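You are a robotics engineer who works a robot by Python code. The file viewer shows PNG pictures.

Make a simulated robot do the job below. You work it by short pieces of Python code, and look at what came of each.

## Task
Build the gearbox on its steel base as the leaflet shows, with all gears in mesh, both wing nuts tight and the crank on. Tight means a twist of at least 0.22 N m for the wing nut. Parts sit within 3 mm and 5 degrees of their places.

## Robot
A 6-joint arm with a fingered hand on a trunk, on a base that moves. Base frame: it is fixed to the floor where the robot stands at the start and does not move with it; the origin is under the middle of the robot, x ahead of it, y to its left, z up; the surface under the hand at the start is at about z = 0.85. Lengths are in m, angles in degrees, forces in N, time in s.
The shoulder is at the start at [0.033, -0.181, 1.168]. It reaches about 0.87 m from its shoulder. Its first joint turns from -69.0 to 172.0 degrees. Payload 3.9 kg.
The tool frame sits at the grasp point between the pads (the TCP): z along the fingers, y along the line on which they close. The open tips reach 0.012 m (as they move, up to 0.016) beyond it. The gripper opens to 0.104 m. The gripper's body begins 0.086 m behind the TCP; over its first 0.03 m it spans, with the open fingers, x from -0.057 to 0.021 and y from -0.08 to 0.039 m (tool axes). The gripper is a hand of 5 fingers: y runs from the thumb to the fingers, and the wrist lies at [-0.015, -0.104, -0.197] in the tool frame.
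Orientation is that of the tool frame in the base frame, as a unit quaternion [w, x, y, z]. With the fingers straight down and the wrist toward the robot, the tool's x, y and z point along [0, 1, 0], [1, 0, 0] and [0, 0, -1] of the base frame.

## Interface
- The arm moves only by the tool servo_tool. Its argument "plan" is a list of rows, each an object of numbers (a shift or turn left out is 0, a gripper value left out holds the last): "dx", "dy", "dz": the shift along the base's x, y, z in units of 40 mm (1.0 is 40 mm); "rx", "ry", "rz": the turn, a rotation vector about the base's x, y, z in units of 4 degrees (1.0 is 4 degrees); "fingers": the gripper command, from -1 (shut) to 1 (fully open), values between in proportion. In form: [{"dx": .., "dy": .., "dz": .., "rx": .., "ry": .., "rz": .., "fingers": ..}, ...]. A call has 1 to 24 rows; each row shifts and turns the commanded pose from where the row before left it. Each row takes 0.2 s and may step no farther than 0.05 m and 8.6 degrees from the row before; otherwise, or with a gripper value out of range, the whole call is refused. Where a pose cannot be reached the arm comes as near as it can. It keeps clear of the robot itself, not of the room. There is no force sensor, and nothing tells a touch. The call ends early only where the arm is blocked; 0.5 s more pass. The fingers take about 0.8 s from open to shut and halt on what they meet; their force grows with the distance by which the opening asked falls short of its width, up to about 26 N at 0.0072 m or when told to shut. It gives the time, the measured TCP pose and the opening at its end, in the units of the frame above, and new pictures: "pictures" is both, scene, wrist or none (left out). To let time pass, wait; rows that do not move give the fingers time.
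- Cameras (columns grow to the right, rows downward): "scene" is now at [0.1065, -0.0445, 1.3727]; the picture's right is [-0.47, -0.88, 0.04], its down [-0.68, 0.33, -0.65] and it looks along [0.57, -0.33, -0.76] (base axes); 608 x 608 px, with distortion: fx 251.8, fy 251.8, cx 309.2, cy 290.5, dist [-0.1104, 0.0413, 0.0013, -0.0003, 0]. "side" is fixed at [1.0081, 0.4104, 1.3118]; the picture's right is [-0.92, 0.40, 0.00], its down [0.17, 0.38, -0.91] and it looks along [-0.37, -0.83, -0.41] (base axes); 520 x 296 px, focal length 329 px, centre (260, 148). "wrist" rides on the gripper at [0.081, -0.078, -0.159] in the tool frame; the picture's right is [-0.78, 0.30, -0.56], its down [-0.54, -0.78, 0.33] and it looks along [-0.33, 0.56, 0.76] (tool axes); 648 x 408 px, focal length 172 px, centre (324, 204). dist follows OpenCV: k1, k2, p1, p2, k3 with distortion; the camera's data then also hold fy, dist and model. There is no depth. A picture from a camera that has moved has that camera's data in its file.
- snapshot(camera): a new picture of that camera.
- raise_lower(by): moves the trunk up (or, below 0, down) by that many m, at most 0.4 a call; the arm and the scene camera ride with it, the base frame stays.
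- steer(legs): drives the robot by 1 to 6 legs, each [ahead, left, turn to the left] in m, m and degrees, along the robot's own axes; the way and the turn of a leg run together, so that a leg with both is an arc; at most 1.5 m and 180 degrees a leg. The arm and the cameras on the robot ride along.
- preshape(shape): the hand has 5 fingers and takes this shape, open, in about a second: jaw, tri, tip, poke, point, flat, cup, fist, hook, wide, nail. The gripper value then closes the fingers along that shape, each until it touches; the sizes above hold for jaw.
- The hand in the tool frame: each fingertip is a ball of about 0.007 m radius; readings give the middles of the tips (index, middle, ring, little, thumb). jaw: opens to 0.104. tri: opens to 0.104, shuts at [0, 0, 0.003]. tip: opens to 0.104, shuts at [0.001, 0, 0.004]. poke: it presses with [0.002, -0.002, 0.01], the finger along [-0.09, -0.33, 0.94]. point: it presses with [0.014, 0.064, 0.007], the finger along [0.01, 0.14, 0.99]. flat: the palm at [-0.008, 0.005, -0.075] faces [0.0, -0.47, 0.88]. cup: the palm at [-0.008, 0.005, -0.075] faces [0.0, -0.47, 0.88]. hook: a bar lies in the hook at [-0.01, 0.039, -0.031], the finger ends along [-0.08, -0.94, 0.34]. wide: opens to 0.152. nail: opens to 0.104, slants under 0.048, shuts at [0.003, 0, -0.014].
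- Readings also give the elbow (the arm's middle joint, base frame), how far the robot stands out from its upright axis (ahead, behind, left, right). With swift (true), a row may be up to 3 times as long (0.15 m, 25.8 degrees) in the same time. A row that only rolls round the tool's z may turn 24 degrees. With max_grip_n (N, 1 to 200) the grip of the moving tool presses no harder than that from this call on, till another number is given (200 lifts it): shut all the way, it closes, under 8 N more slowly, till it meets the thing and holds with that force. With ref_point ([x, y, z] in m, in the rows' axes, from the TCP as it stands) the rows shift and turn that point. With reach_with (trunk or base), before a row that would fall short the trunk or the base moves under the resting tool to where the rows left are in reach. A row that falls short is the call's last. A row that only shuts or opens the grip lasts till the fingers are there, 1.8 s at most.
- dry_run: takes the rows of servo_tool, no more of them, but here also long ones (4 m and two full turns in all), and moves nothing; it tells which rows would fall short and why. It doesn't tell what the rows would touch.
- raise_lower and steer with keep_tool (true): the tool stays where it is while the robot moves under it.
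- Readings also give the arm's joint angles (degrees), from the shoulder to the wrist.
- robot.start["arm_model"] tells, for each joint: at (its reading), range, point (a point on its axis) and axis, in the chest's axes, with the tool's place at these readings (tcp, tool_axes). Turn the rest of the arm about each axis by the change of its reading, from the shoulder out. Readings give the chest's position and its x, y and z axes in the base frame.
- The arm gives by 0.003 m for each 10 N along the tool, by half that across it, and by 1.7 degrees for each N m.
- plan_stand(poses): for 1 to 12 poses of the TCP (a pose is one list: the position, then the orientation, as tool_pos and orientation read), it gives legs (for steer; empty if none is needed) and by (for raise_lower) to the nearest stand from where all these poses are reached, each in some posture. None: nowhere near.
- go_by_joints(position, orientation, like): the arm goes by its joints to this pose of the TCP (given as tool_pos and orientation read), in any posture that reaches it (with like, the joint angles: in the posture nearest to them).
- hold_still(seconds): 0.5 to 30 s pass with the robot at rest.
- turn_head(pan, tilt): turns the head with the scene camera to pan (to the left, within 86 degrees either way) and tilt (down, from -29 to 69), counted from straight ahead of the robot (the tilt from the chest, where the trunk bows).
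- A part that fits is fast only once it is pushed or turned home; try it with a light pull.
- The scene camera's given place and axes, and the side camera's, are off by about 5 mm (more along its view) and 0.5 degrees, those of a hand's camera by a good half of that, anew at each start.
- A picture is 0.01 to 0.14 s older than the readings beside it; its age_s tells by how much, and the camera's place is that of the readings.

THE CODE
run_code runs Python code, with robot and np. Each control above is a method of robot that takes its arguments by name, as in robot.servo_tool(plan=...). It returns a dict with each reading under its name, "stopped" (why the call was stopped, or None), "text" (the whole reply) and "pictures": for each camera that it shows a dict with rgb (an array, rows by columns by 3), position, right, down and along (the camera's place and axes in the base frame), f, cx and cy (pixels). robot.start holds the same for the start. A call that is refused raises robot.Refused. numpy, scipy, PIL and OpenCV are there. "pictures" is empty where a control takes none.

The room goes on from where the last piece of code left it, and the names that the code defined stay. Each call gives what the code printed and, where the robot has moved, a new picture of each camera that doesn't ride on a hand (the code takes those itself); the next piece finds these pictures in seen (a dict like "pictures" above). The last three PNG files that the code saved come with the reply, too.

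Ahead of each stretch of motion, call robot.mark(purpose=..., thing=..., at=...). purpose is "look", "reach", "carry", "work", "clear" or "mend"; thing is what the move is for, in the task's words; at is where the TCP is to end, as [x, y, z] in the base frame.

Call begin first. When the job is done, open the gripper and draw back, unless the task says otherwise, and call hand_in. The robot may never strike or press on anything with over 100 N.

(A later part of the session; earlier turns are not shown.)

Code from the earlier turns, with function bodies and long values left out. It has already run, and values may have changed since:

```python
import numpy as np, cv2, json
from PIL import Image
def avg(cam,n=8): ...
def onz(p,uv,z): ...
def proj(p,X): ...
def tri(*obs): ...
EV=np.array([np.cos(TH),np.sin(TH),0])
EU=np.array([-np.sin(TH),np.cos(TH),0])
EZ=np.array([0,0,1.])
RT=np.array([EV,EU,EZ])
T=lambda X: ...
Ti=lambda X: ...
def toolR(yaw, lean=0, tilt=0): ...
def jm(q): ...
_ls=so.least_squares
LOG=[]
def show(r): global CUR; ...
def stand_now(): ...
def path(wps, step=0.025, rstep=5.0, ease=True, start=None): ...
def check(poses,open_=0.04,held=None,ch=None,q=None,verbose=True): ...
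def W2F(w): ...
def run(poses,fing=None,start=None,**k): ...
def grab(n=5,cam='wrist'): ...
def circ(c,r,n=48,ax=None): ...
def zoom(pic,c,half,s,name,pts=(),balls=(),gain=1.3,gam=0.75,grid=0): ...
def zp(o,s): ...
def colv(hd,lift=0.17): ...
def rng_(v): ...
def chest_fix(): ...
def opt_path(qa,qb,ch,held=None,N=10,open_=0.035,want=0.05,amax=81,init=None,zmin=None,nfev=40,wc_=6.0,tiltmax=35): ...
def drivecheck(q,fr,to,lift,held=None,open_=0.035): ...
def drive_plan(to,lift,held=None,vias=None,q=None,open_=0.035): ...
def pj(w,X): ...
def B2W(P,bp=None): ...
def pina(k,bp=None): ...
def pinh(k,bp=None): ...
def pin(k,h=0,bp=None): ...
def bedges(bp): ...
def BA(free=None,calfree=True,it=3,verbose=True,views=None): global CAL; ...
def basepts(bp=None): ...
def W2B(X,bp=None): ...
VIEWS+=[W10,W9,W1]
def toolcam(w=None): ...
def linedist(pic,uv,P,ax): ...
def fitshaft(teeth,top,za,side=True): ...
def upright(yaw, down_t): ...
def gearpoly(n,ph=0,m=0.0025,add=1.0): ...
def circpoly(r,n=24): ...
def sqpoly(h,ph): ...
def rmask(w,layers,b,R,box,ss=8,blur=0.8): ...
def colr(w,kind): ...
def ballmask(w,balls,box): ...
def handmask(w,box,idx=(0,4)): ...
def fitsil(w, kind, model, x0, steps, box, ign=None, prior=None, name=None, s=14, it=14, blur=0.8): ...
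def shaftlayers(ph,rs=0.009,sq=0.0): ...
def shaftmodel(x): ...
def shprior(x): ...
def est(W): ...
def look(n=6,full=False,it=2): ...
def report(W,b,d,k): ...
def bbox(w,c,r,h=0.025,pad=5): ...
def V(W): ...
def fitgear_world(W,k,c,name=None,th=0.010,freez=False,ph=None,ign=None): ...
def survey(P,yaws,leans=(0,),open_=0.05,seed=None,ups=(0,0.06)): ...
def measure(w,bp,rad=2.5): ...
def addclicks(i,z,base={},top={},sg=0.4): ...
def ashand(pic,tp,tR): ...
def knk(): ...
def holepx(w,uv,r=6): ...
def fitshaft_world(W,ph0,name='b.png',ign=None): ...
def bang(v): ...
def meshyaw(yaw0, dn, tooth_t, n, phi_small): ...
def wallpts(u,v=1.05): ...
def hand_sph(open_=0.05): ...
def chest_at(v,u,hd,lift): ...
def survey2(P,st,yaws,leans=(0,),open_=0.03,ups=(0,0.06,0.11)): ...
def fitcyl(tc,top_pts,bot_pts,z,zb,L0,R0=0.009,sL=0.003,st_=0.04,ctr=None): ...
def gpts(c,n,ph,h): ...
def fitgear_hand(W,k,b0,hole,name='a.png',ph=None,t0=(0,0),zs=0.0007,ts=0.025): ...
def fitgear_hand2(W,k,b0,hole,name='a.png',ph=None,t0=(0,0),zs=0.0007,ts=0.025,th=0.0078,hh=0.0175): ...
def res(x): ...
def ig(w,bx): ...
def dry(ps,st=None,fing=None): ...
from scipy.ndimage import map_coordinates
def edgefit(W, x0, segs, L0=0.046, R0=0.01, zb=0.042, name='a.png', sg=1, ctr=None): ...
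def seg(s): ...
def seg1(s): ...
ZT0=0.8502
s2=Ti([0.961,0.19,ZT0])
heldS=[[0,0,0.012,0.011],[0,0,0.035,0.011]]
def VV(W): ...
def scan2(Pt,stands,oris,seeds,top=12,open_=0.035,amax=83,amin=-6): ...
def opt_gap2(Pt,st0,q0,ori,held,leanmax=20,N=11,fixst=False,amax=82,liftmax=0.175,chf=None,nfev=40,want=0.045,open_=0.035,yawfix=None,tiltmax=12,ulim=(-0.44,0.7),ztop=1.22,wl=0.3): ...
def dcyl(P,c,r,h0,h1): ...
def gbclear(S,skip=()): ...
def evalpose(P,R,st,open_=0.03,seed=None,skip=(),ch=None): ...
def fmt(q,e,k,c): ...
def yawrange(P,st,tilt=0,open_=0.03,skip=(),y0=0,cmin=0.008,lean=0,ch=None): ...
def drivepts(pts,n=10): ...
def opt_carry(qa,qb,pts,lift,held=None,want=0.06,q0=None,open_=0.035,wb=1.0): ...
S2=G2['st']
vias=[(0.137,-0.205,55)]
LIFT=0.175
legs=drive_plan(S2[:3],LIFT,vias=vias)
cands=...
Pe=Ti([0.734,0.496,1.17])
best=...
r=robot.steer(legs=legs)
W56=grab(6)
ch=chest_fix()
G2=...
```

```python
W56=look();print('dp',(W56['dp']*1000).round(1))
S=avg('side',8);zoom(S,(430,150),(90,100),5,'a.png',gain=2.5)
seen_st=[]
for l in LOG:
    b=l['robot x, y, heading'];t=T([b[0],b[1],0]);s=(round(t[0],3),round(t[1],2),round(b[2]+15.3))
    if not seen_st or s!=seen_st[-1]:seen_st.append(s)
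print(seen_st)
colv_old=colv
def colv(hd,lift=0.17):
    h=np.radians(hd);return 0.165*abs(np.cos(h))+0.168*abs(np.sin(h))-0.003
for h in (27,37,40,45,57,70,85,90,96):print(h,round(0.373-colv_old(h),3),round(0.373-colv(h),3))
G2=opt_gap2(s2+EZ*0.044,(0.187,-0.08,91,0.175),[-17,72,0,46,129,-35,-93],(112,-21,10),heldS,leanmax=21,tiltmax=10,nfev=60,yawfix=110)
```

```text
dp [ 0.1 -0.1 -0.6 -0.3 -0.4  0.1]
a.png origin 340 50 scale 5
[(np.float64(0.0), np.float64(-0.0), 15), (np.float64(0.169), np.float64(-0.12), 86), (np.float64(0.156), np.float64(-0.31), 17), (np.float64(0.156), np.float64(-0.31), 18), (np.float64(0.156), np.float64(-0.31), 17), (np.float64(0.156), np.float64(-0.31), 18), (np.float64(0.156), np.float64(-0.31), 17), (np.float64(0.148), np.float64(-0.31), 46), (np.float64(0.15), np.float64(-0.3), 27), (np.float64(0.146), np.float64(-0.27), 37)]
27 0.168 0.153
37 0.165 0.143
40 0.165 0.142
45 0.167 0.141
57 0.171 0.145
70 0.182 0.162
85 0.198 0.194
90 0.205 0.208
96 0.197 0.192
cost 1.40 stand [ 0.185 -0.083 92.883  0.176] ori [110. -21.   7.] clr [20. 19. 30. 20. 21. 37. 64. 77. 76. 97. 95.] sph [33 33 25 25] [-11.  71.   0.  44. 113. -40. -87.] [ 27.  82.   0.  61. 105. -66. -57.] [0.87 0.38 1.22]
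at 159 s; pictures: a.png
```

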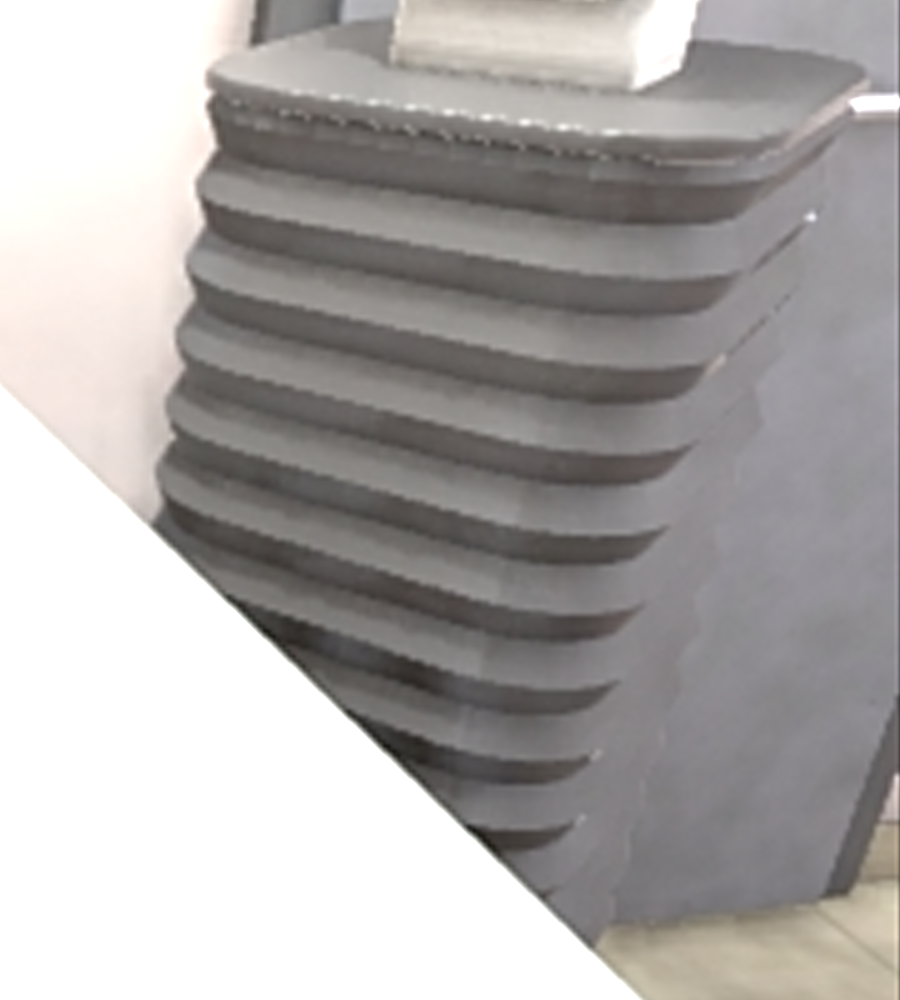

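```python
def colv(hd,lift=0.17): return colv_old(hd)+0.015
for h0 in (90,):
    G2=opt_gap2(s2+EZ*0.044,(0.175,-0.06,h0,0.175),[-17,72,0,46,129,-35,-93],(112,-21,10),heldS,leanmax=21,tiltmax=10,nfev=80,yawfix=110)
S2=G2['st']
vias=[(0.131,-0.235,45),(0.137,-0.17,64)]
D=drivepts([stand_now()]+vias+[S2[:3]],8);print([round((0.373-d[0]-colv_old(d[2]))*1000) for d in D])
legs=drive_plan(S2[:3],LIFT,vias=vias)
```

```text
cost 1.03 stand [ 0.174 -0.046 90.411  0.176] ori [110. -21.   8.] clr [ 19.  20.  33.  27.  28.  39.  54.  62.  67.  93. 121.] sph [13 33 25 25] [-11.  71.   0.  43. 114. -42. -90.] [ 39.  76.   0.  66.  80. -90. -58.] [0.87 0.35 1.22]
[19, 21, 22, 24, 26, 29, 31, 34, 36, 36, 35, 34, 33, 34, 35, 36, 39, 34, 31, 29, 26, 25, 26, 28, 30]
drive [0.009 0.033 8.3  ] arm clr 0.062 column clr 0.004 end TCP [ 0.935 -0.293  1.171]
drive [ 0.057  0.033 19.   ] arm clr 0.060 column clr 0.018 end TCP [0.916 0.037 1.171]
drive [ 0.13  -0.009 26.411] arm clr 0.065 column clr 0.010 end TCP [0.78  0.485 1.171]
at 159 s; pictures: none, as the robot has not moved
```

```python
vias=[(0.128,-0.24,43),(0.135,-0.15,67)]
D=drivepts([stand_now()]+vias+[S2[:3]],8);print([round((0.373-d[0]-colv_old(d[2]))*1000) for d in D])
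legs=drive_plan(S2[:3],LIFT,vias=vias)
r=robot.steer(legs=legs);show(r)
if not r['stopped']:
    ch=chest_fix()
    G2=opt_gap2(s2+EZ*0.044,(0,0,0,0),G2['Q'][0],(110,-21,8),heldS,leanmax=21,tiltmax=10,nfev=50,fixst=True,chf=lambda *a:ch)
    print(np.round([T(p) for p in G2['p']],3))
    W57=grab(6);Image.fromarray(W57['rgb']).resize((1296,816),Image.BICUBIC).save('b.png')
```

```text
[19, 21, 23, 26, 28, 30, 33, 36, 38, 37, 36, 35, 34, 35, 37, 40, 44, 40, 37, 33, 31, 29, 29, 29, 30]
drive [0.002 0.031 6.3  ] arm clr 0.063 column clr 0.004 end TCP [ 0.929 -0.326  1.171]
drive [ 0.078  0.046 24.   ] arm clr 0.061 column clr 0.019 end TCP [0.902 0.097 1.171]
drive [ 0.11  -0.018 23.411] arm clr 0.061 column clr 0.014 end TCP [0.78  0.485 1.171]
t 162.2 stop None T [0.7798 0.4862 1.1681] yaw 83.7 z [ 0.1179  0.0551 -0.9915] w 0.036 q [42.9, 51.5, 0.0, 75.1, 42.3, -81.4, -9.0]
  stand [ 0.1781 -0.0462] 90.4 chest [0.1556, -0.1229, 1.3469] trunk [-0.45, 0.007] tips [[0.0087, 0.0253, 0.0035], [-0.0084, 0.0249, 0.0041], [-0.0246, -0.0086, -0.0547], [-0.0359, -0.0083, -0.0621], [-0.0002, -0.0263, 0.0027]]
cost 0.89 stand [0 0 0 0] ori [114. -21.  10.] clr [ 20.  21.  36.  30.  30.  38.  54.  74.  86. 109. 128.] sph [13 33 25 25] [-13.  72.   0.  45. 114. -43. -91.] [ 29.  82.   0.  72.  84. -85. -48.] [0.86 0.34 1.22]
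[[0.96  0.19  0.895]
 [0.961 0.19  0.924]
 [0.936 0.243 0.953]
 [0.934 0.275 0.986]
 [0.931 0.3   1.021]
 [0.923 0.329 1.054]
 [0.918 0.351 1.087]
 [0.91  0.364 1.12 ]
 [0.898 0.368 1.154]
 [0.881 0.361 1.187]
 [0.863 0.343 1.22 ]]
at 162 s; pictures: scene, side, b.png
```

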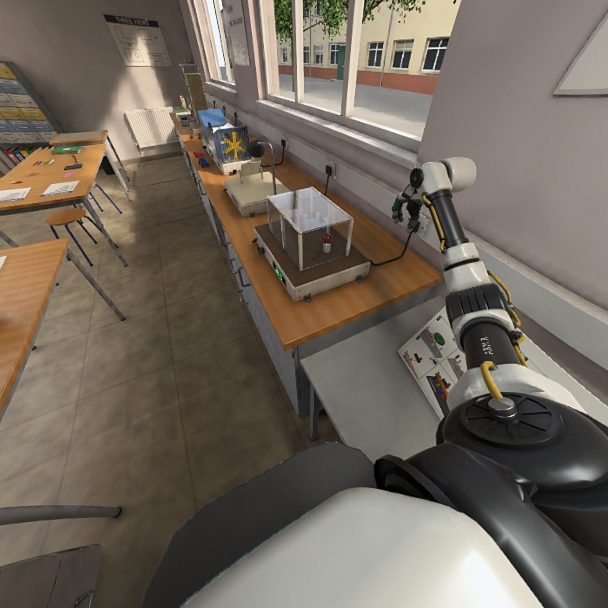

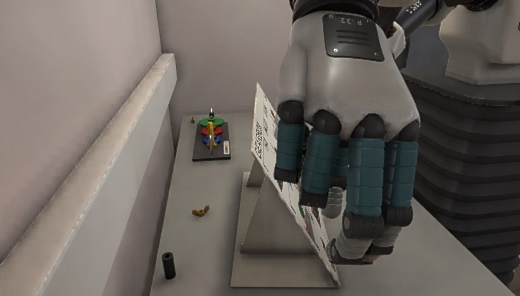

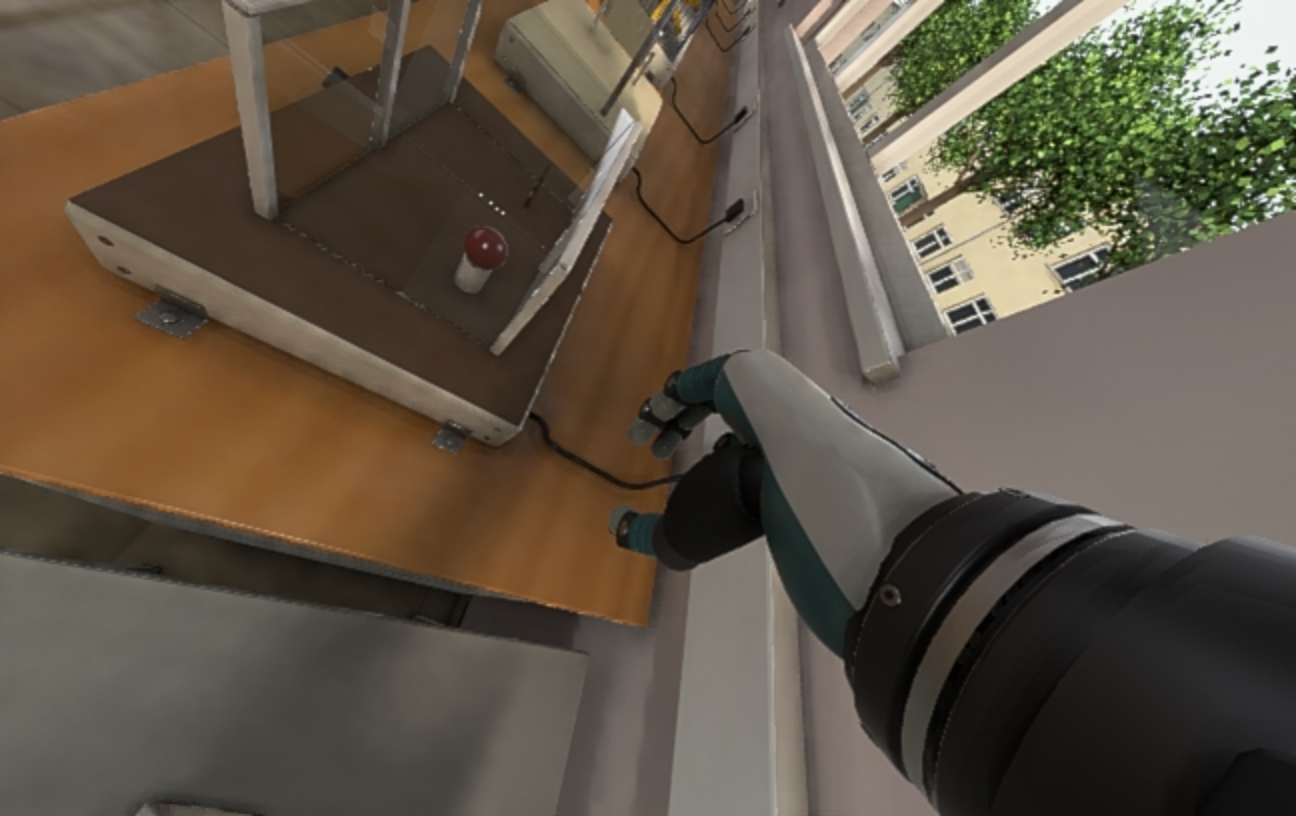

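```python
Sx=seen['scene']
print('chair foot',T(onz(Sx,(118,512),0.0)),'seat corner',T(onz(Sx,(100,545),0.45)),T(onz(Sx,(96,604),0.45)),'table corner',T(onz(Sx,(67,239),0.75)),'leg',T(onz(Sx,(125,320),0)))
q=np.array(CUR['joint angles'])
Q,wp=opt_path(q,G2['Q'][2],ch,None,N=7,want=0.05,init=[G2['Q'][6],G2['Q'][4]],amax=80)
print(np.round(Q),np.round([T(p) for p,R in wp],3))
Rg2=toolR(*G2['ori']);dn2=Rg2.T@-EZ
wps=wp+[(s2+EZ*0.074,Rg2)]
ps=path(wps,step=[0.04]*5+[0.03,0.025,0.02,0.015],rstep=6)
Qc,e,c=check(ps,0.038);dry(ps)
```

```text
chair foot [-0.587   0.4834  0.    ] seat corner [-0.3935  0.2909  0.45  ] [-0.377   0.1732  0.45  ] table corner [-0.5541  1.8505  0.75  ] leg [-0.5718  1.7973  0.    ]
path clr [136. 120. 112. 107.  73.  51.  42.  37.  36.]
[[ 43.  52.   0.  75.  42. -81.  -9.]
 [ 39.  57.   0.  72.  53. -81. -27.]
 [ 34.  62.   0.  69.  63. -80. -44.]
 [ 28.  67.   0.  65.  74. -77. -60.]
 [ 21.  71.   0.  61.  84. -74. -74.]
 [ 12.  75.   0.  57.  95. -69. -85.]
 [  2.  78.   0.  53. 108. -62. -94.]
 [-10.  80.   0.  51. 122. -53. -98.]
 [-23.  82.   0.  51. 140. -41. -97.]] [[0.808 0.451 1.14 ]
 [0.834 0.417 1.114]
 [0.858 0.383 1.088]
 [0.88  0.351 1.062]
 [0.899 0.32  1.037]
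 [0.915 0.292 1.01 ]
 [0.927 0.267 0.981]
 [0.936 0.243 0.953]]
rows 22 ikerr 0.0000 jm 25 maxdq 9 alpha 53..82 elb min 50 |j6| min 39 {'leaf': 0.036, 'duct': 0.02, 'wall': 0.061} end [-25.  80.   0.  50. 129. -39. -91.]
dry: every row is in reach
at 162 s; pictures: scene, side
```

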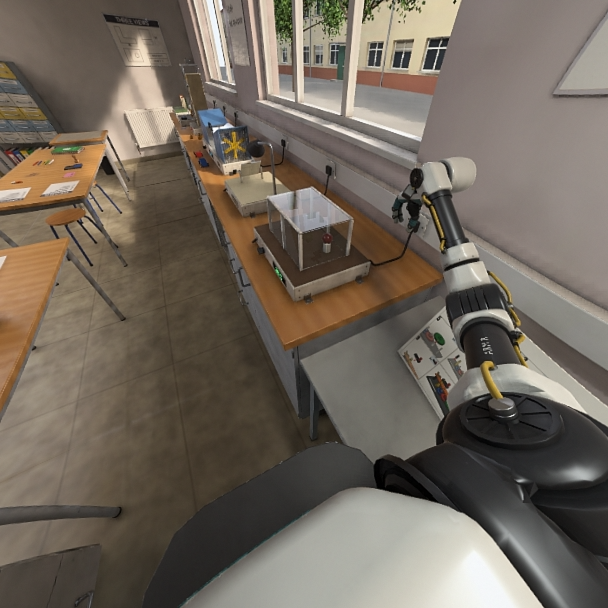

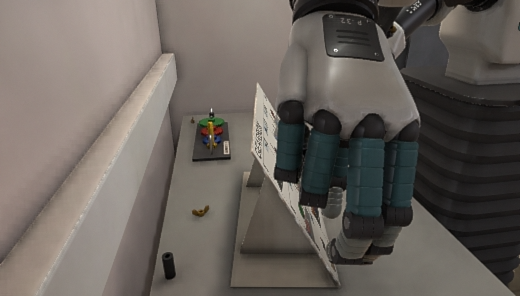

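```python
ps=path(wp,step=[0.04]*5+[0.03,0.025,0.02],rstep=6)
r=run(ps,fing=W2F(0.040))
W58=grab(6);w=V(W58)
zoom(w,proj(w,s2+EZ*0.03),(45,35),10,'a.png',pts=[circ(s2+EZ*0.048,0.010,24),circ(s2,0.010,24)],gain=2)
S=avg('side',6);zoom(S,(220,170),(130,126),4,'b.png',gain=1.6)
```

```text
t 166.2 stop None T [0.9382 0.245  0.9523] yaw 113.4 z [ 0.3327  0.1379 -0.9329] w 0.0395 q [-21.7, 81.6, 0.0, 50.7, 137.5, -40.9, -96.7]
  stand [ 0.1781 -0.0462] 90.4 chest [0.1551, -0.1234, 1.3466] trunk [-0.45, 0.007] tips [[0.0096, 0.027, 0.0043], [-0.009, 0.0266, 0.0041], [-0.0246, -0.0086, -0.0547], [-0.0359, -0.0083, -0.0621], [0.0005, -0.0283, 0.0029]]
  err mm [ 2.2  2.  -0.4] deg [ 0.08 -0.05 -0.07]
a.png origin 211 244 scale 10
b.png origin 90 44 scale 4
at 166 s; pictures: scene, side, a.png, b.png
```

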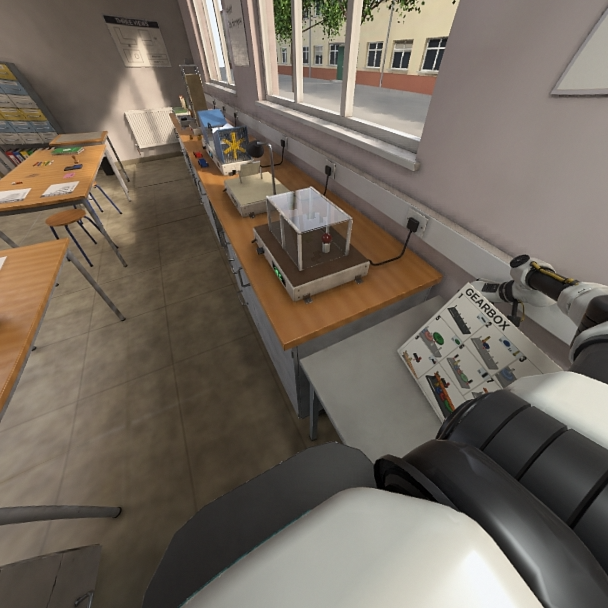

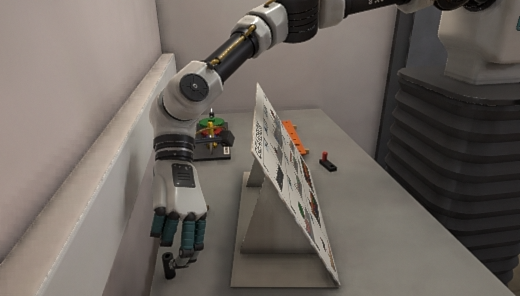

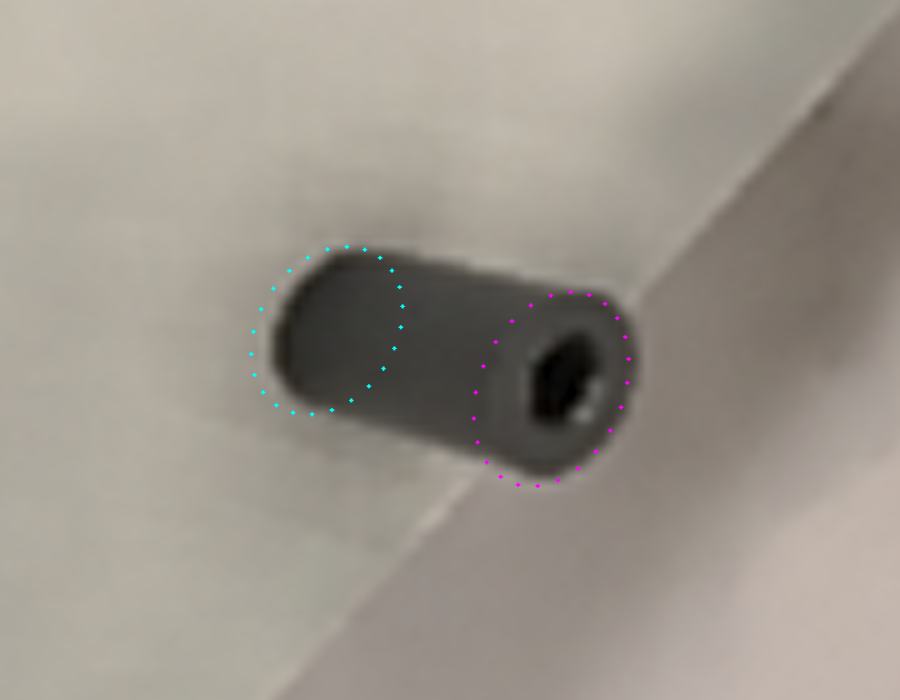

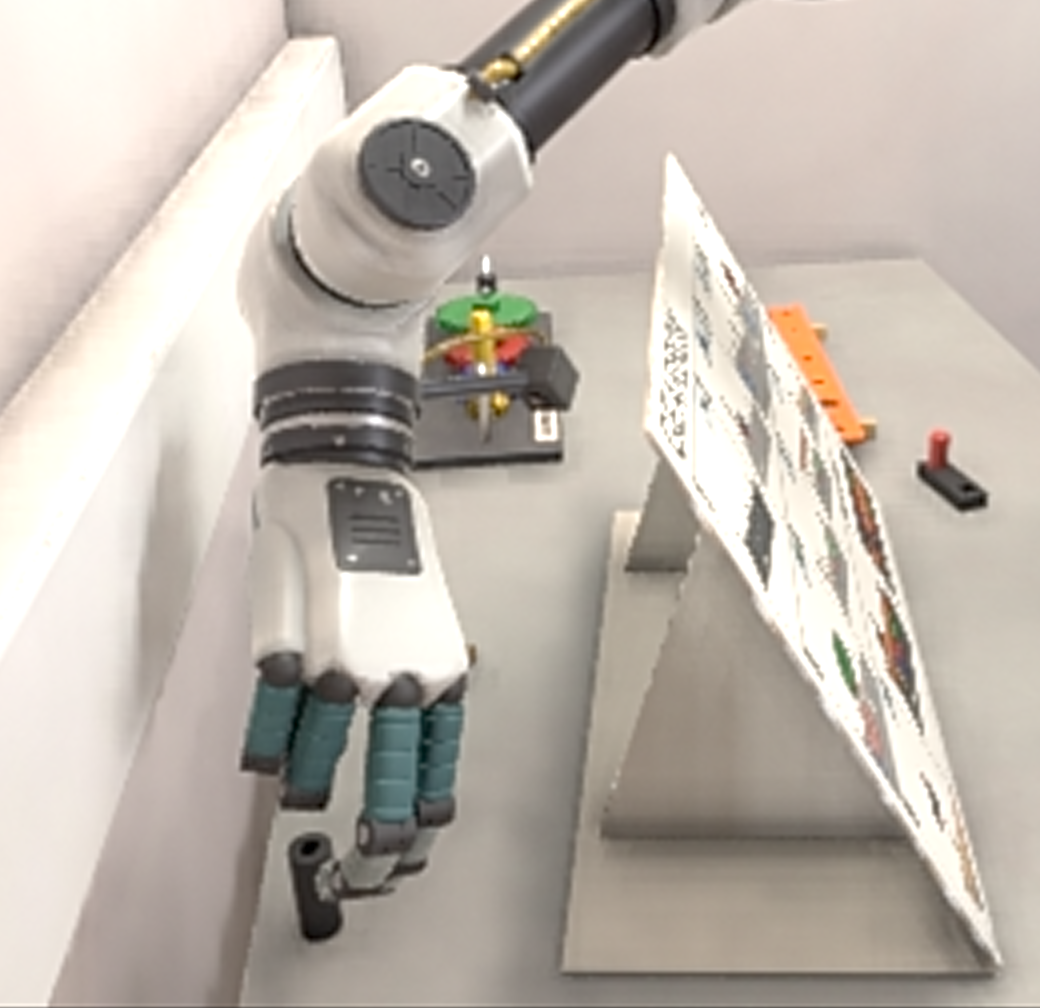

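```python
def cylfit(cam,g,x0,mk,prior,sc,segs=lambda s:True,name='a.png',sg=1,usehole=True,W=None,half=(34,26)):
    # mk(x)->(bottom centre, up axis, L, R) in cam's frame
    t=np.linspace(0,2*np.pi,90,endpoint=False)
    def outl(x):
        c,a,L,Rr=mk(x);e1=np.cross(a,[1,0.1,0]);e1/=np.linalg.norm(e1);e2=np.cross(a,e1);k=(np.outer(np.cos(t),e1)+np.outer(np.sin(t),e2))*Rr
        return pj(cam,c+k),pj(cam,c+a*L+k),pj(cam,c+a*L+k*0.47)
    x=np.array(x0,float);sc=np.array(sc);n_=len(x)
    for it in range(5):
        b,tp,h=outl(x);H=cv2.convexHull(np.vstack([b,tp]).astype(np.float32))[:,0].astype(float);S=[]
        for a,c in zip(H,np.roll(H,-1,0)):
            n=max(1,int(np.linalg.norm(c-a)/0.7));S+=[a+(c-a)*k/n for k in range(n)]
        S=np.array(S);cen=S.mean(0);tg=np.roll(S,-2,0)-np.roll(S,2,0);N=np.c_[tg[:,1],-tg[:,0]];N/=np.linalg.norm(N,axis=1)[:,None];N*=np.sign(((S-cen)*N).sum(1))[:,None]
        ss=np.arange(-2.5,2.51,0.1);E=[]
        for s_,n in zip(S,N):
            if not segs(s_):continue
            pr=map_coordinates(g,((s_+ss[:,None]*n)[:,::-1]).T,order=3,prefilter=False);d=np.gradient(pr)*sg;k=d.argmax()
            if 2<k<len(ss)-3 and d[k]>0.5:E.append(s_+ss[k]*n)
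        E=np.array(E);hp=holepx(W,h.mean(0),5) if usehole else None
        def res(x):
            b,tp,h=outl(x);H=cv2.convexHull(np.vstack([b,tp]).astype(np.float32)*64)
            r=[cv2.pointPolygonTest(H,(float(e[0]*64),float(e[1]*64)),True)/64/0.3 for e in E]
            if usehole:r+=list((h.mean(0)-hp)/0.12)
            return np.r_[r,prior(x)]
        s=_ls(lambda y:res(x+y*sc),np.zeros(n_),jac=lambda y:np.array([(res(x+(y+0.05*e)*sc)-res(x+(y-0.05*e)*sc))/0.1 for e in np.eye(n_)]).T,loss='soft_l1');x=x+s.x*sc
    b,tp,h=outl(x);c=np.vstack([b,tp]).mean(0);o=(int(c[0]-half[0]),int(c[1]-half[1]));z=zoom(W,c,half,14,None,gain=2.0)
    for P,col in ((b[::3],(255,0,255)),(tp[::3],(255,0,255)),(h[::6],(255,0,0)),(E,(0,255,255))):
        for uv in P:cv2.circle(z,(int(((uv[0]+.5-o[0])*14-.5)*16),int(((uv[1]+.5-o[1])*14-.5)*16)),26,col,-1,cv2.LINE_AA,4)
    Image.fromarray(z).save(name);print('cost',round(s.cost,1),len(E),'origin',o)
    return x
x=cylfit(w,W58['f32'].mean(2),[*s2,0.0097,0.048],lambda x:(x[:3],EZ,x[4],x[3]),lambda x:np.array([(x[2]-ZT0)/0.0008,(x[3]-0.0097)/0.0001,(x[4]-0.048)/0.0004]),[1e-3]*5,W=W58)
print(T(x[:3]),x[3:]);s2n=x[:3].copy()
```

```text
cost 17.5 153 origin (222, 253)
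[0.9626 0.1919 0.8499] [0.0097 0.047 ]
at 166 s; pictures: a.png
```

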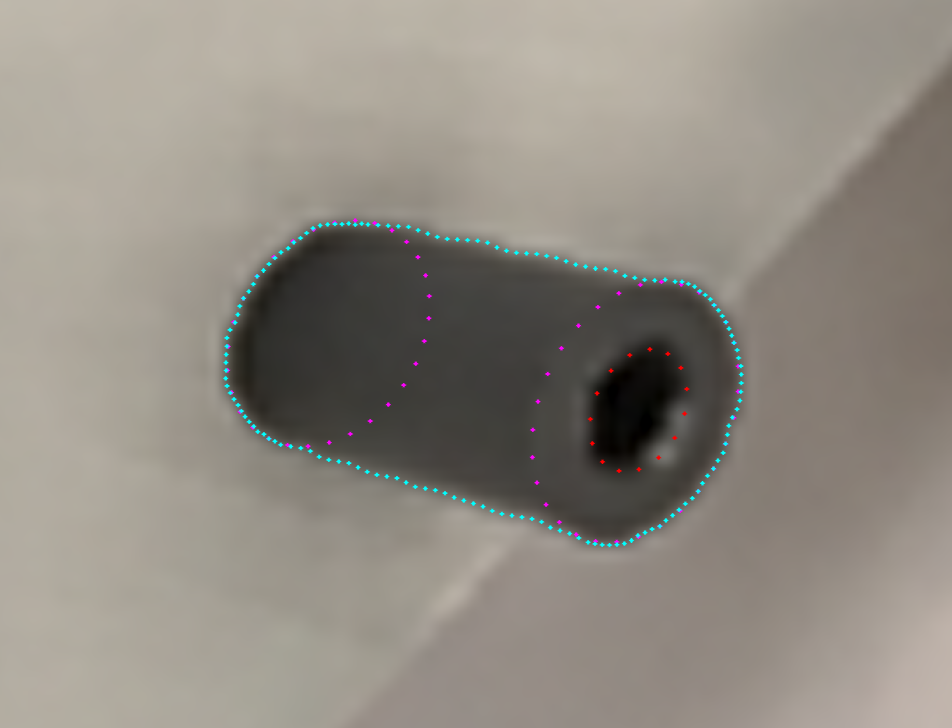

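```python
st=est(W58);Rg2=toolR(113,-20.5,9);dn2=Rg2.T@-EZ
gp=np.array([0,-0.001,0.0035]);pg=s2n+EZ*0.0380-Rg2@gp
print('tcp below top',0.897-pg[2])
ps=path([(pg+EZ*0.036+EU*0.016-EV*0.008,Rg2),(pg+EZ*0.022,Rg2),(pg+EZ*0.01,Rg2),(pg,Rg2)],step=[0.018,0.012,0.008,0.006],start=st)
check(ps,0.04)
if dry(ps,st):
    r=run(ps,fing=W2F(0.040),start=st)
    W59=grab(6);w=V(W59)
    x=cylfit(w,W59['f32'].mean(2),[*s2n,0.0097,0.0475],lambda x:(x[:3],EZ,x[4],x[3]),lambda x:np.array([(x[2]-0.85)/0.0008,(x[3]-0.0097)/0.0001,(x[4]-0.0475)/0.0004]),[1e-3]*5,W=W59)
    p,R=est(W59);print(T(x[:3]),x[3:],'grip point in tool',R.T@(x[:3]+EZ*0.038-p))
    S=avg('side',6);zoom(S,(200,190),(90,100),5,'b.png',gain=1.6)
```

```text
tcp below top 0.006007048938172277
rows 10 ikerr 0.0000 jm 29 maxdq 5 alpha 70..81 elb min 41 |j6| min 39 {'leaf': 0.017, 'duct': 0.019, 'wall': 0.059} end [ -7.  70.   0.  41. 111. -46. -93.]
dry: every row is in reach
t 168.9 stop None T [0.9601 0.1936 0.8902] yaw 110.0 z [ 0.3767 -0.0071 -0.9263] w 0.0395 q [-7.0, 70.1, 0.0, 40.7, 111.0, -46.0, -92.6]
  stand [ 0.1781 -0.0462] 90.4 chest [0.1551, -0.1234, 1.3466] trunk [-0.45, 0.007] tips [[0.0096, 0.027, 0.0043], [-0.009, 0.0266, 0.0041], [-0.0246, -0.0086, -0.0547], [-0.0359, -0.0083, -0.0621], [0.0005, -0.0283, 0.0029]]
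  err mm [-0.8  0.7 -0.8] deg [0.06 0.17 0.13]
cost 18.0 168 origin (276, 210)
[0.9616 0.1921 0.849 ] [0.0096 0.047 ] grip point in tool [ 0.001  -0.0019  0.0034]
b.png origin 110 90 scale 5
at 169 s; pictures: scene, side, a.png, b.png
```

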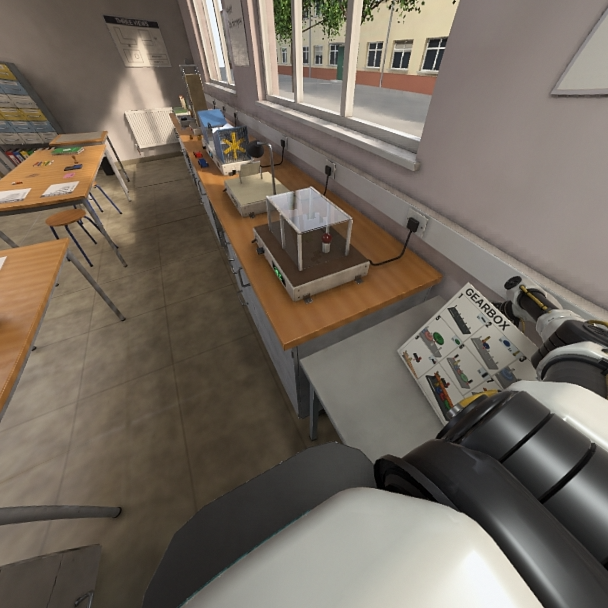

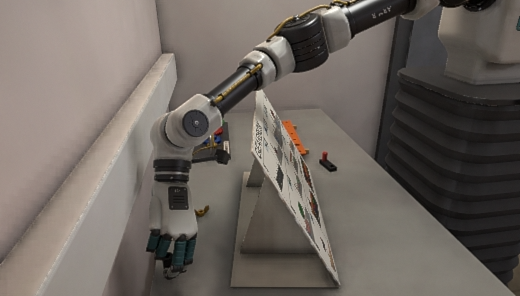

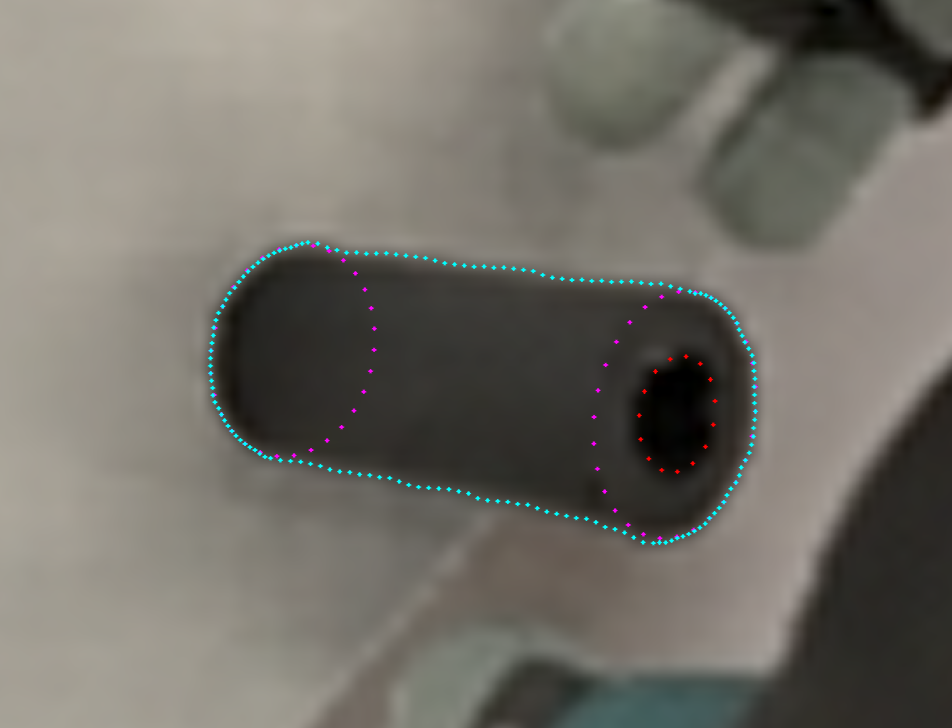

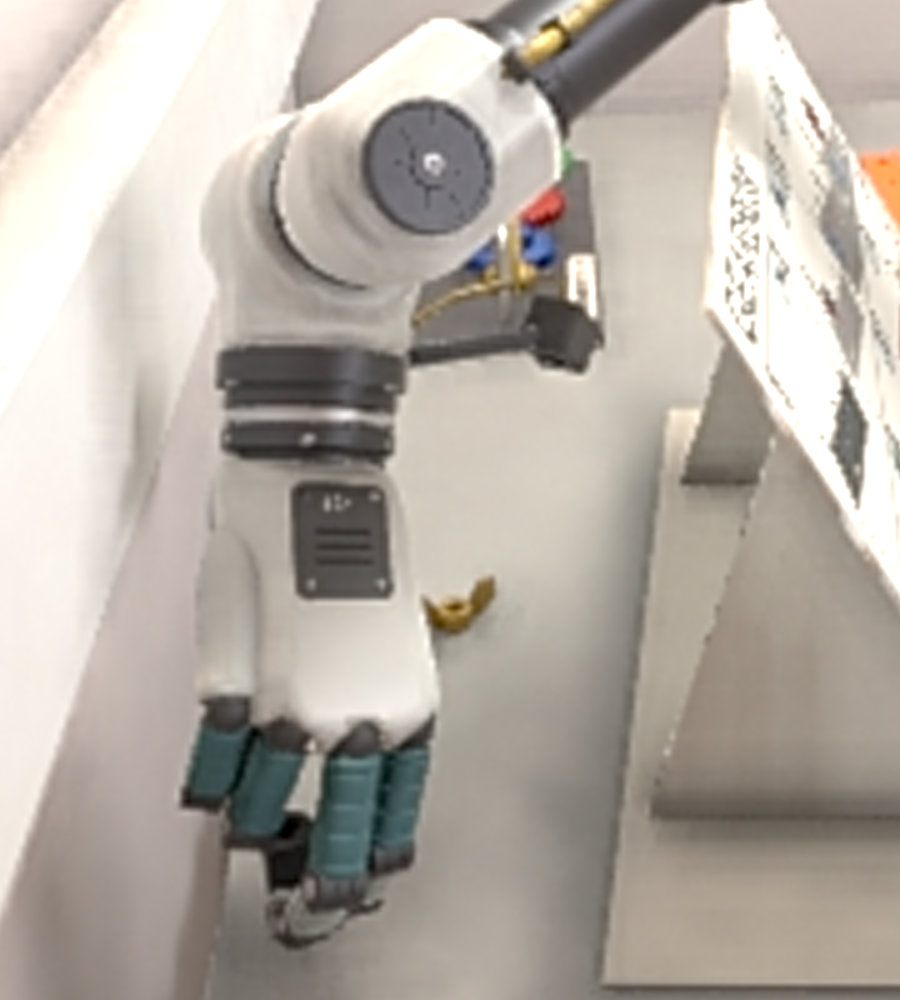

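```python
r=robot.servo_tool(plan=[dict(fingers=W2F(0.028)),dict(fingers=-1)],max_grip_n=10);show(r)
W60=grab(6);w=V(W60);p,R=est(W60)
def inhand(W,b0,d0,L=0.047,segs=lambda s:True,name='a.png',ctr=None,sd=0.001):
    tc=toolcam(W);d0=np.array(d0)/np.linalg.norm(d0);e1=np.cross([0,1,0],d0);e1/=np.linalg.norm(e1);e2=np.cross(d0,e1)
    D=lambda x:(lambda d:d/np.linalg.norm(d))(d0+e1*x[3]+e2*x[4])
    def pr(x):
        r=[(x[:3]-b0)@d0/sd,x[3]/0.1,x[4]/0.1,(x[5]-L)/0.0003,(x[6]-0.0096)/0.0001]
        if ctr is not None:g=x[:3]+D(x)*(0.0035-x[2])/D(x)[2];r+=list((g[:2]-ctr)/0.0006)
        return np.array(r)
    x=cylfit(tc,W['f32'].mean(2),[*b0,0,0,L,0.0096],lambda x:(x[:3],-D(x),x[5],x[6]),pr,[1e-3]*3+[.02,.02,1e-3,1e-3],segs=segs,W=W,name=name)
    d=D(x);print('bottom',(x[:3]*1000).round(1),'axis',d.round(3),'turn',np.degrees(x[3:5]).round(1),'at grip',((x[:3]+d*(0.0035-x[2])/d[2])*1000).round(1),'L',x[5]);return x[:3],d
s2b=x[:3].copy()
zoom(w,proj(w,s2b+EZ*0.025),(34,26),14,'a.png',pts=[circ(s2b+EZ*0.047,0.0097,24),circ(s2b,0.0097,24)],gain=2)
```

```text
t 170.8 stop None T [0.9602 0.1935 0.8902] yaw 110.0 z [ 0.3767 -0.0071 -0.9263] w 0.0137 q [-7.0, 70.1, 0.0, 40.8, 111.0, -46.0, -92.6]
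  stand [ 0.1781 -0.0462] 90.4 chest [0.155, -0.1234, 1.3466] trunk [-0.45, 0.007] tips [[0.0086, 0.0136, 0.0035], [-0.0091, 0.0135, 0.0037], [-0.0248, -0.0063, -0.057], [-0.0362, -0.0079, -0.0647], [-0.0001, -0.0142, 0.0031]]
a.png origin 276 210 scale 14
at 171 s; pictures: scene, side, a.png
```

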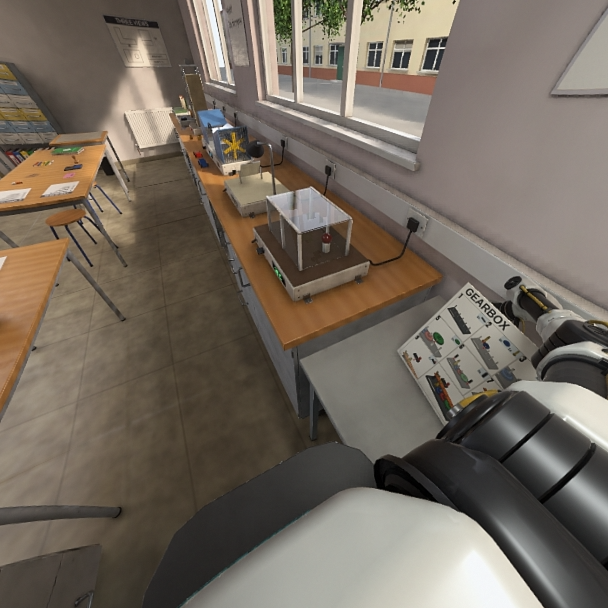

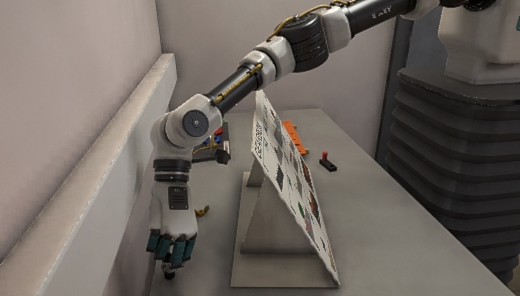

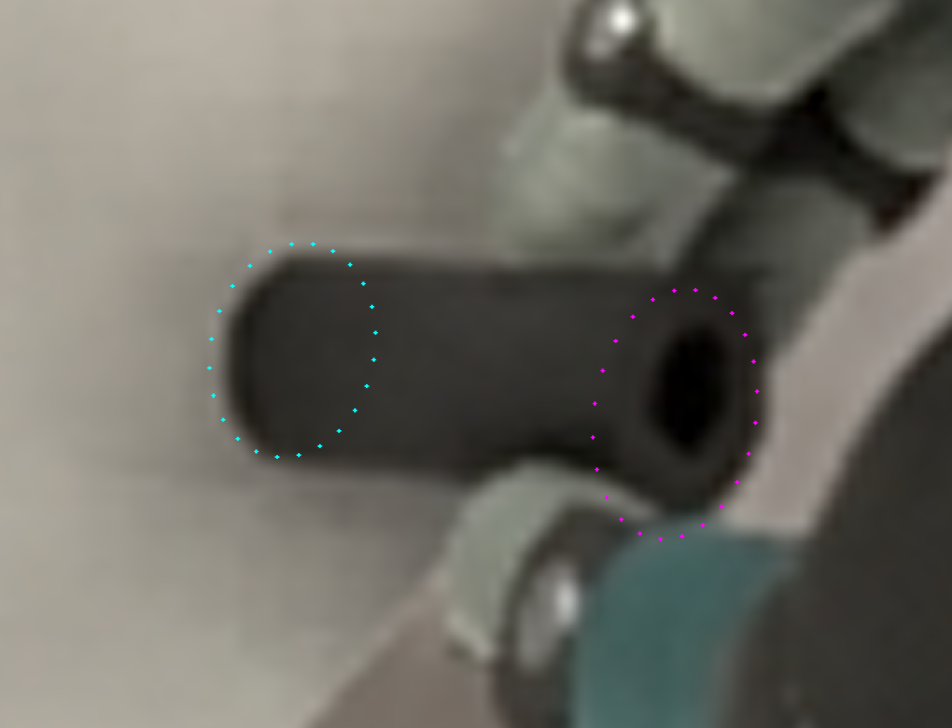

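```python
nR=Ti([0.952,-0.635,0.856])
tiles=[];ids=[]
for i,Wv in enumerate(VIEWS):
    wv=V(Wv);uv=proj(wv,nR);d=np.linalg.norm(wv['position']-nR)
    if 20<uv[0]<628 and 20<uv[1]<388 and (nR-wv['position'])@wv['along']>0 and (uv[0]<305 or uv[1]<165):
        ids.append(i);print(i,uv.round(1),round(d,3),T(wv['position']).round(3))
ORG={}
for i in ids[-8:]:
    wv=V(VIEWS[i]);uv=proj(wv,nR);ORG[i]=(int(uv[0]-16),int(uv[1]-16))
    z=zoom(wv,uv,(16,16),11,None,pts=[[nR]],gain=1.8);cv2.putText(z,str(i),(5,20),0,0.7,(255,0,0),2);tiles.append(z)
while len(tiles)%4:tiles.append(tiles[0]*0)
Image.fromarray(np.vstack([np.hstack(tiles[i:i+4]) for i in range(0,len(tiles),4)])).save('a.png')
```

```text
1 [296.3 270.5] 0.623 [ 0.622 -0.419  1.338]
6 [192.7  81.3] 0.332 [ 0.716 -0.554  1.076]
7 [212.7  57.2] 0.313 [ 0.709 -0.55   1.033]
8 [215.   54.6] 0.316 [ 0.706 -0.549  1.035]
13 [257.1 184.1] 0.224 [ 0.861 -0.574  1.052]
14 [265.8 173. ] 0.207 [ 0.855 -0.571  1.027]
15 [265.4 172.7] 0.206 [ 0.856 -0.571  1.027]
16 [259.3 182.8] 0.23 [ 0.855 -0.57   1.054]
28 [308.2 108.3] 0.379 [ 0.713 -0.424  1.061]
29 [313.8  97.5] 0.368 [ 0.713 -0.423  1.039]
30 [316.2  96.1] 0.369 [ 0.711 -0.422  1.036]
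47 [270.1 252.4] 0.451 [ 0.778 -0.542  1.262]
48 [281.8 325.6] 0.535 [ 0.811 -0.397  1.314]
at 171 s; pictures: a.png
```

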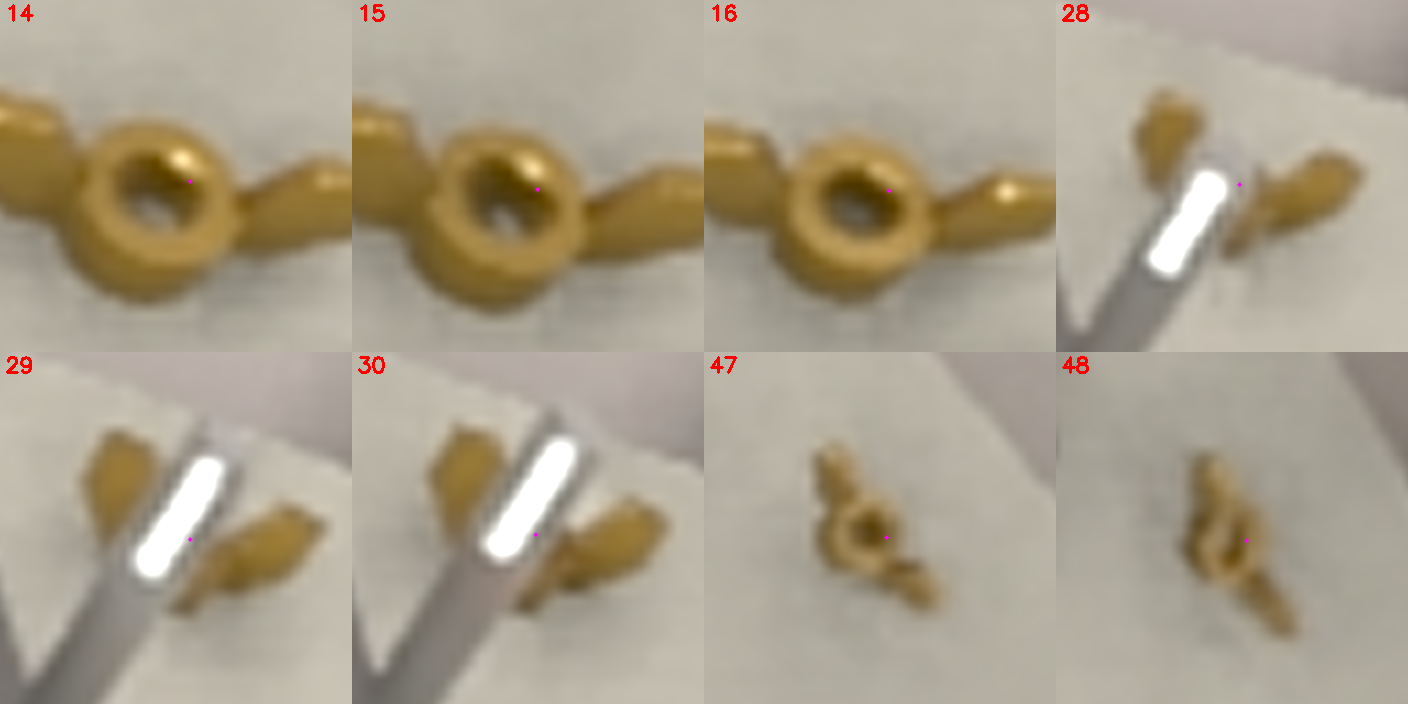

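```python
tiles=[];ORG={}
for i in (7,14,13,48):
    wv=V(VIEWS[i]);uv=proj(wv,nR);ORG[i]=(int(uv[0]-28),int(uv[1]-18))
    z=zoom(wv,uv,(28,18),12,None,gain=1.8);cv2.putText(z,str(i),(5,20),0,0.7,(255,0,0),2);tiles.append(z)
Image.fromarray(np.vstack([np.hstack(tiles[i:i+2]) for i in range(0,len(tiles),2)])).save('a.png')
```

```text
at 171 s; pictures: a.png
```

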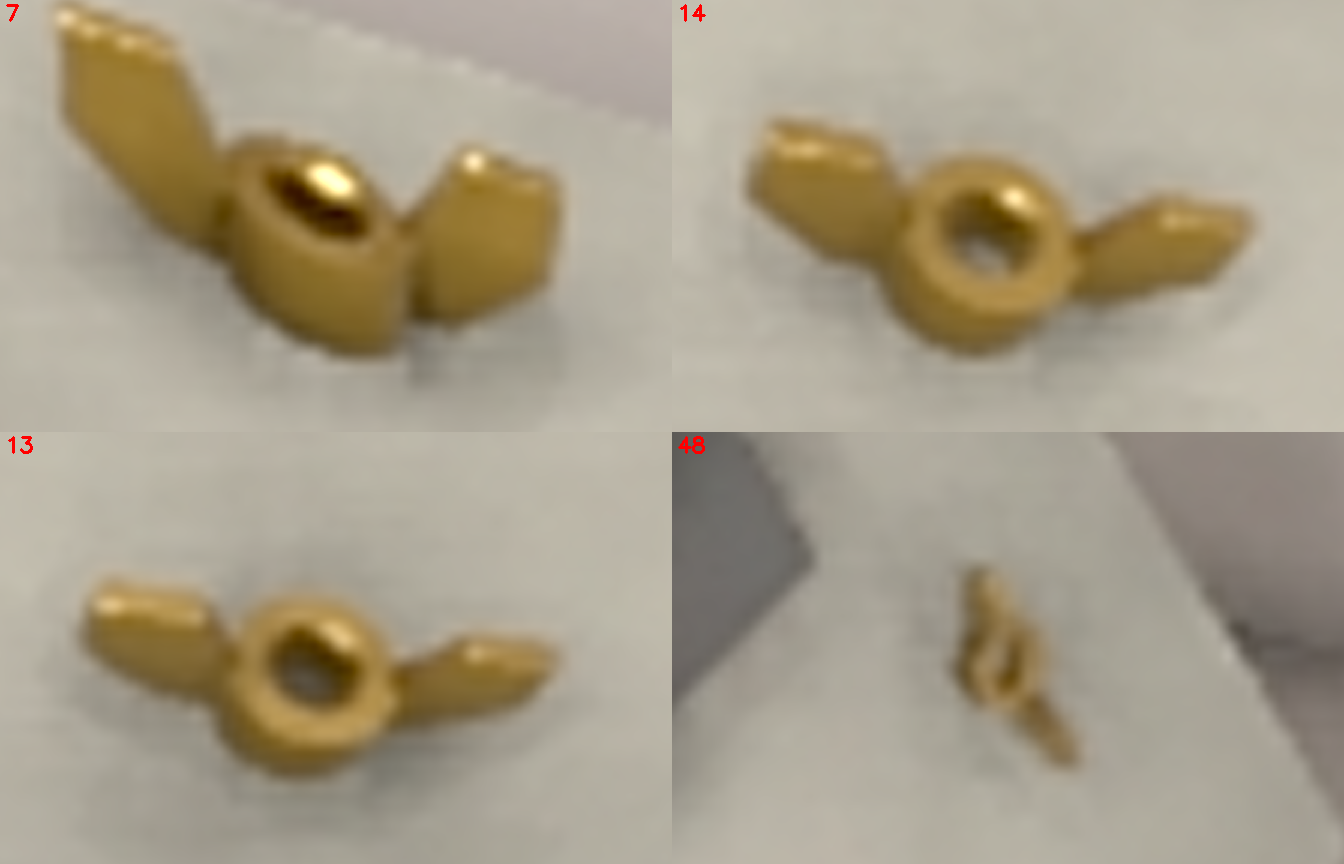

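```python
def Z(i,u,v): return zp(ORG[i],12)(u%672,v%432)
def tr(*o): return tri(*[(V(VIEWS[i]),Z(i,u,v)) for i,u,v in o])
Xh,r1=tr((7,318,195),(14,990,232),(13,312,665),(48,1007,662));print(T(Xh),r1)
Xa,r2=tr((7,62,10),(14,772,128),(13,100,590),(48,982,570));Xb,r3=tr((7,558,178),(14,1250,218),(13,556,652),(48,1075,765));print(T(Xa),T(Xb),r2,r3,np.linalg.norm(Xa-Xb))
dw=T(Xa)-T(Xb);angR=np.degrees(np.arctan2(dw[1],dw[0]));print('wing dir',angR)
NRtop=Xh
e=(Xa-Xb)*[1,1,0];e/=np.linalg.norm(e);n=np.cross(e,EZ)*np.sign(np.cross(e,EZ)@-EV)
tl=[]
for i in (7,8,14):
    w_=V(VIEWS[i]);zz_,rr=np.mgrid[0.026:-0.006:-0.0001,0.028:-0.028:-0.0001]
    P=(Xh*[1,1,0]+EZ*ZT0+n*0.0015)+rr[...,None]*e+zz_[...,None]*EZ;uv=proj(w_,P.reshape(-1,3)).reshape(*rr.shape,2).astype(np.float32)
    im=np.ascontiguousarray((np.clip(cv2.remap(w_['f32'].astype(np.float32),uv[...,0],uv[...,1],cv2.INTER_CUBIC)*1.8/255,0,1)**0.8*255).astype(np.uint8))
    for k in range(30,560,50):cv2.line(im,(k,0),(k,320),(0,0,255),1)
    for k in range(10,320,50):cv2.line(im,(0,k),(560,k),(0,0,255),1)
    tl.append(im)
Image.fromarray(np.vstack(tl)).save('a.png')
```

```text
[ 0.9482 -0.6303  0.8607] [array([-0.4,  0. ]), array([ 0.2, -0.1]), array([-0.1,  0.3]), array([0.2, 0. ])]
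[ 0.9511 -0.6103  0.8686] [ 0.946  -0.6507  0.8708] [array([-0.6,  0.3]), array([-0.4,  0.2]), array([-0.5,  0.2]), array([0.6, 0.3])] [array([-0.2, -0.1]), array([0.2, 0.2]), array([-0.2,  0.3]), array([ 0.2, -0.1])] 0.04082132733867029
wing dir 82.75975303453318
at 171 s; pictures: a.png
```

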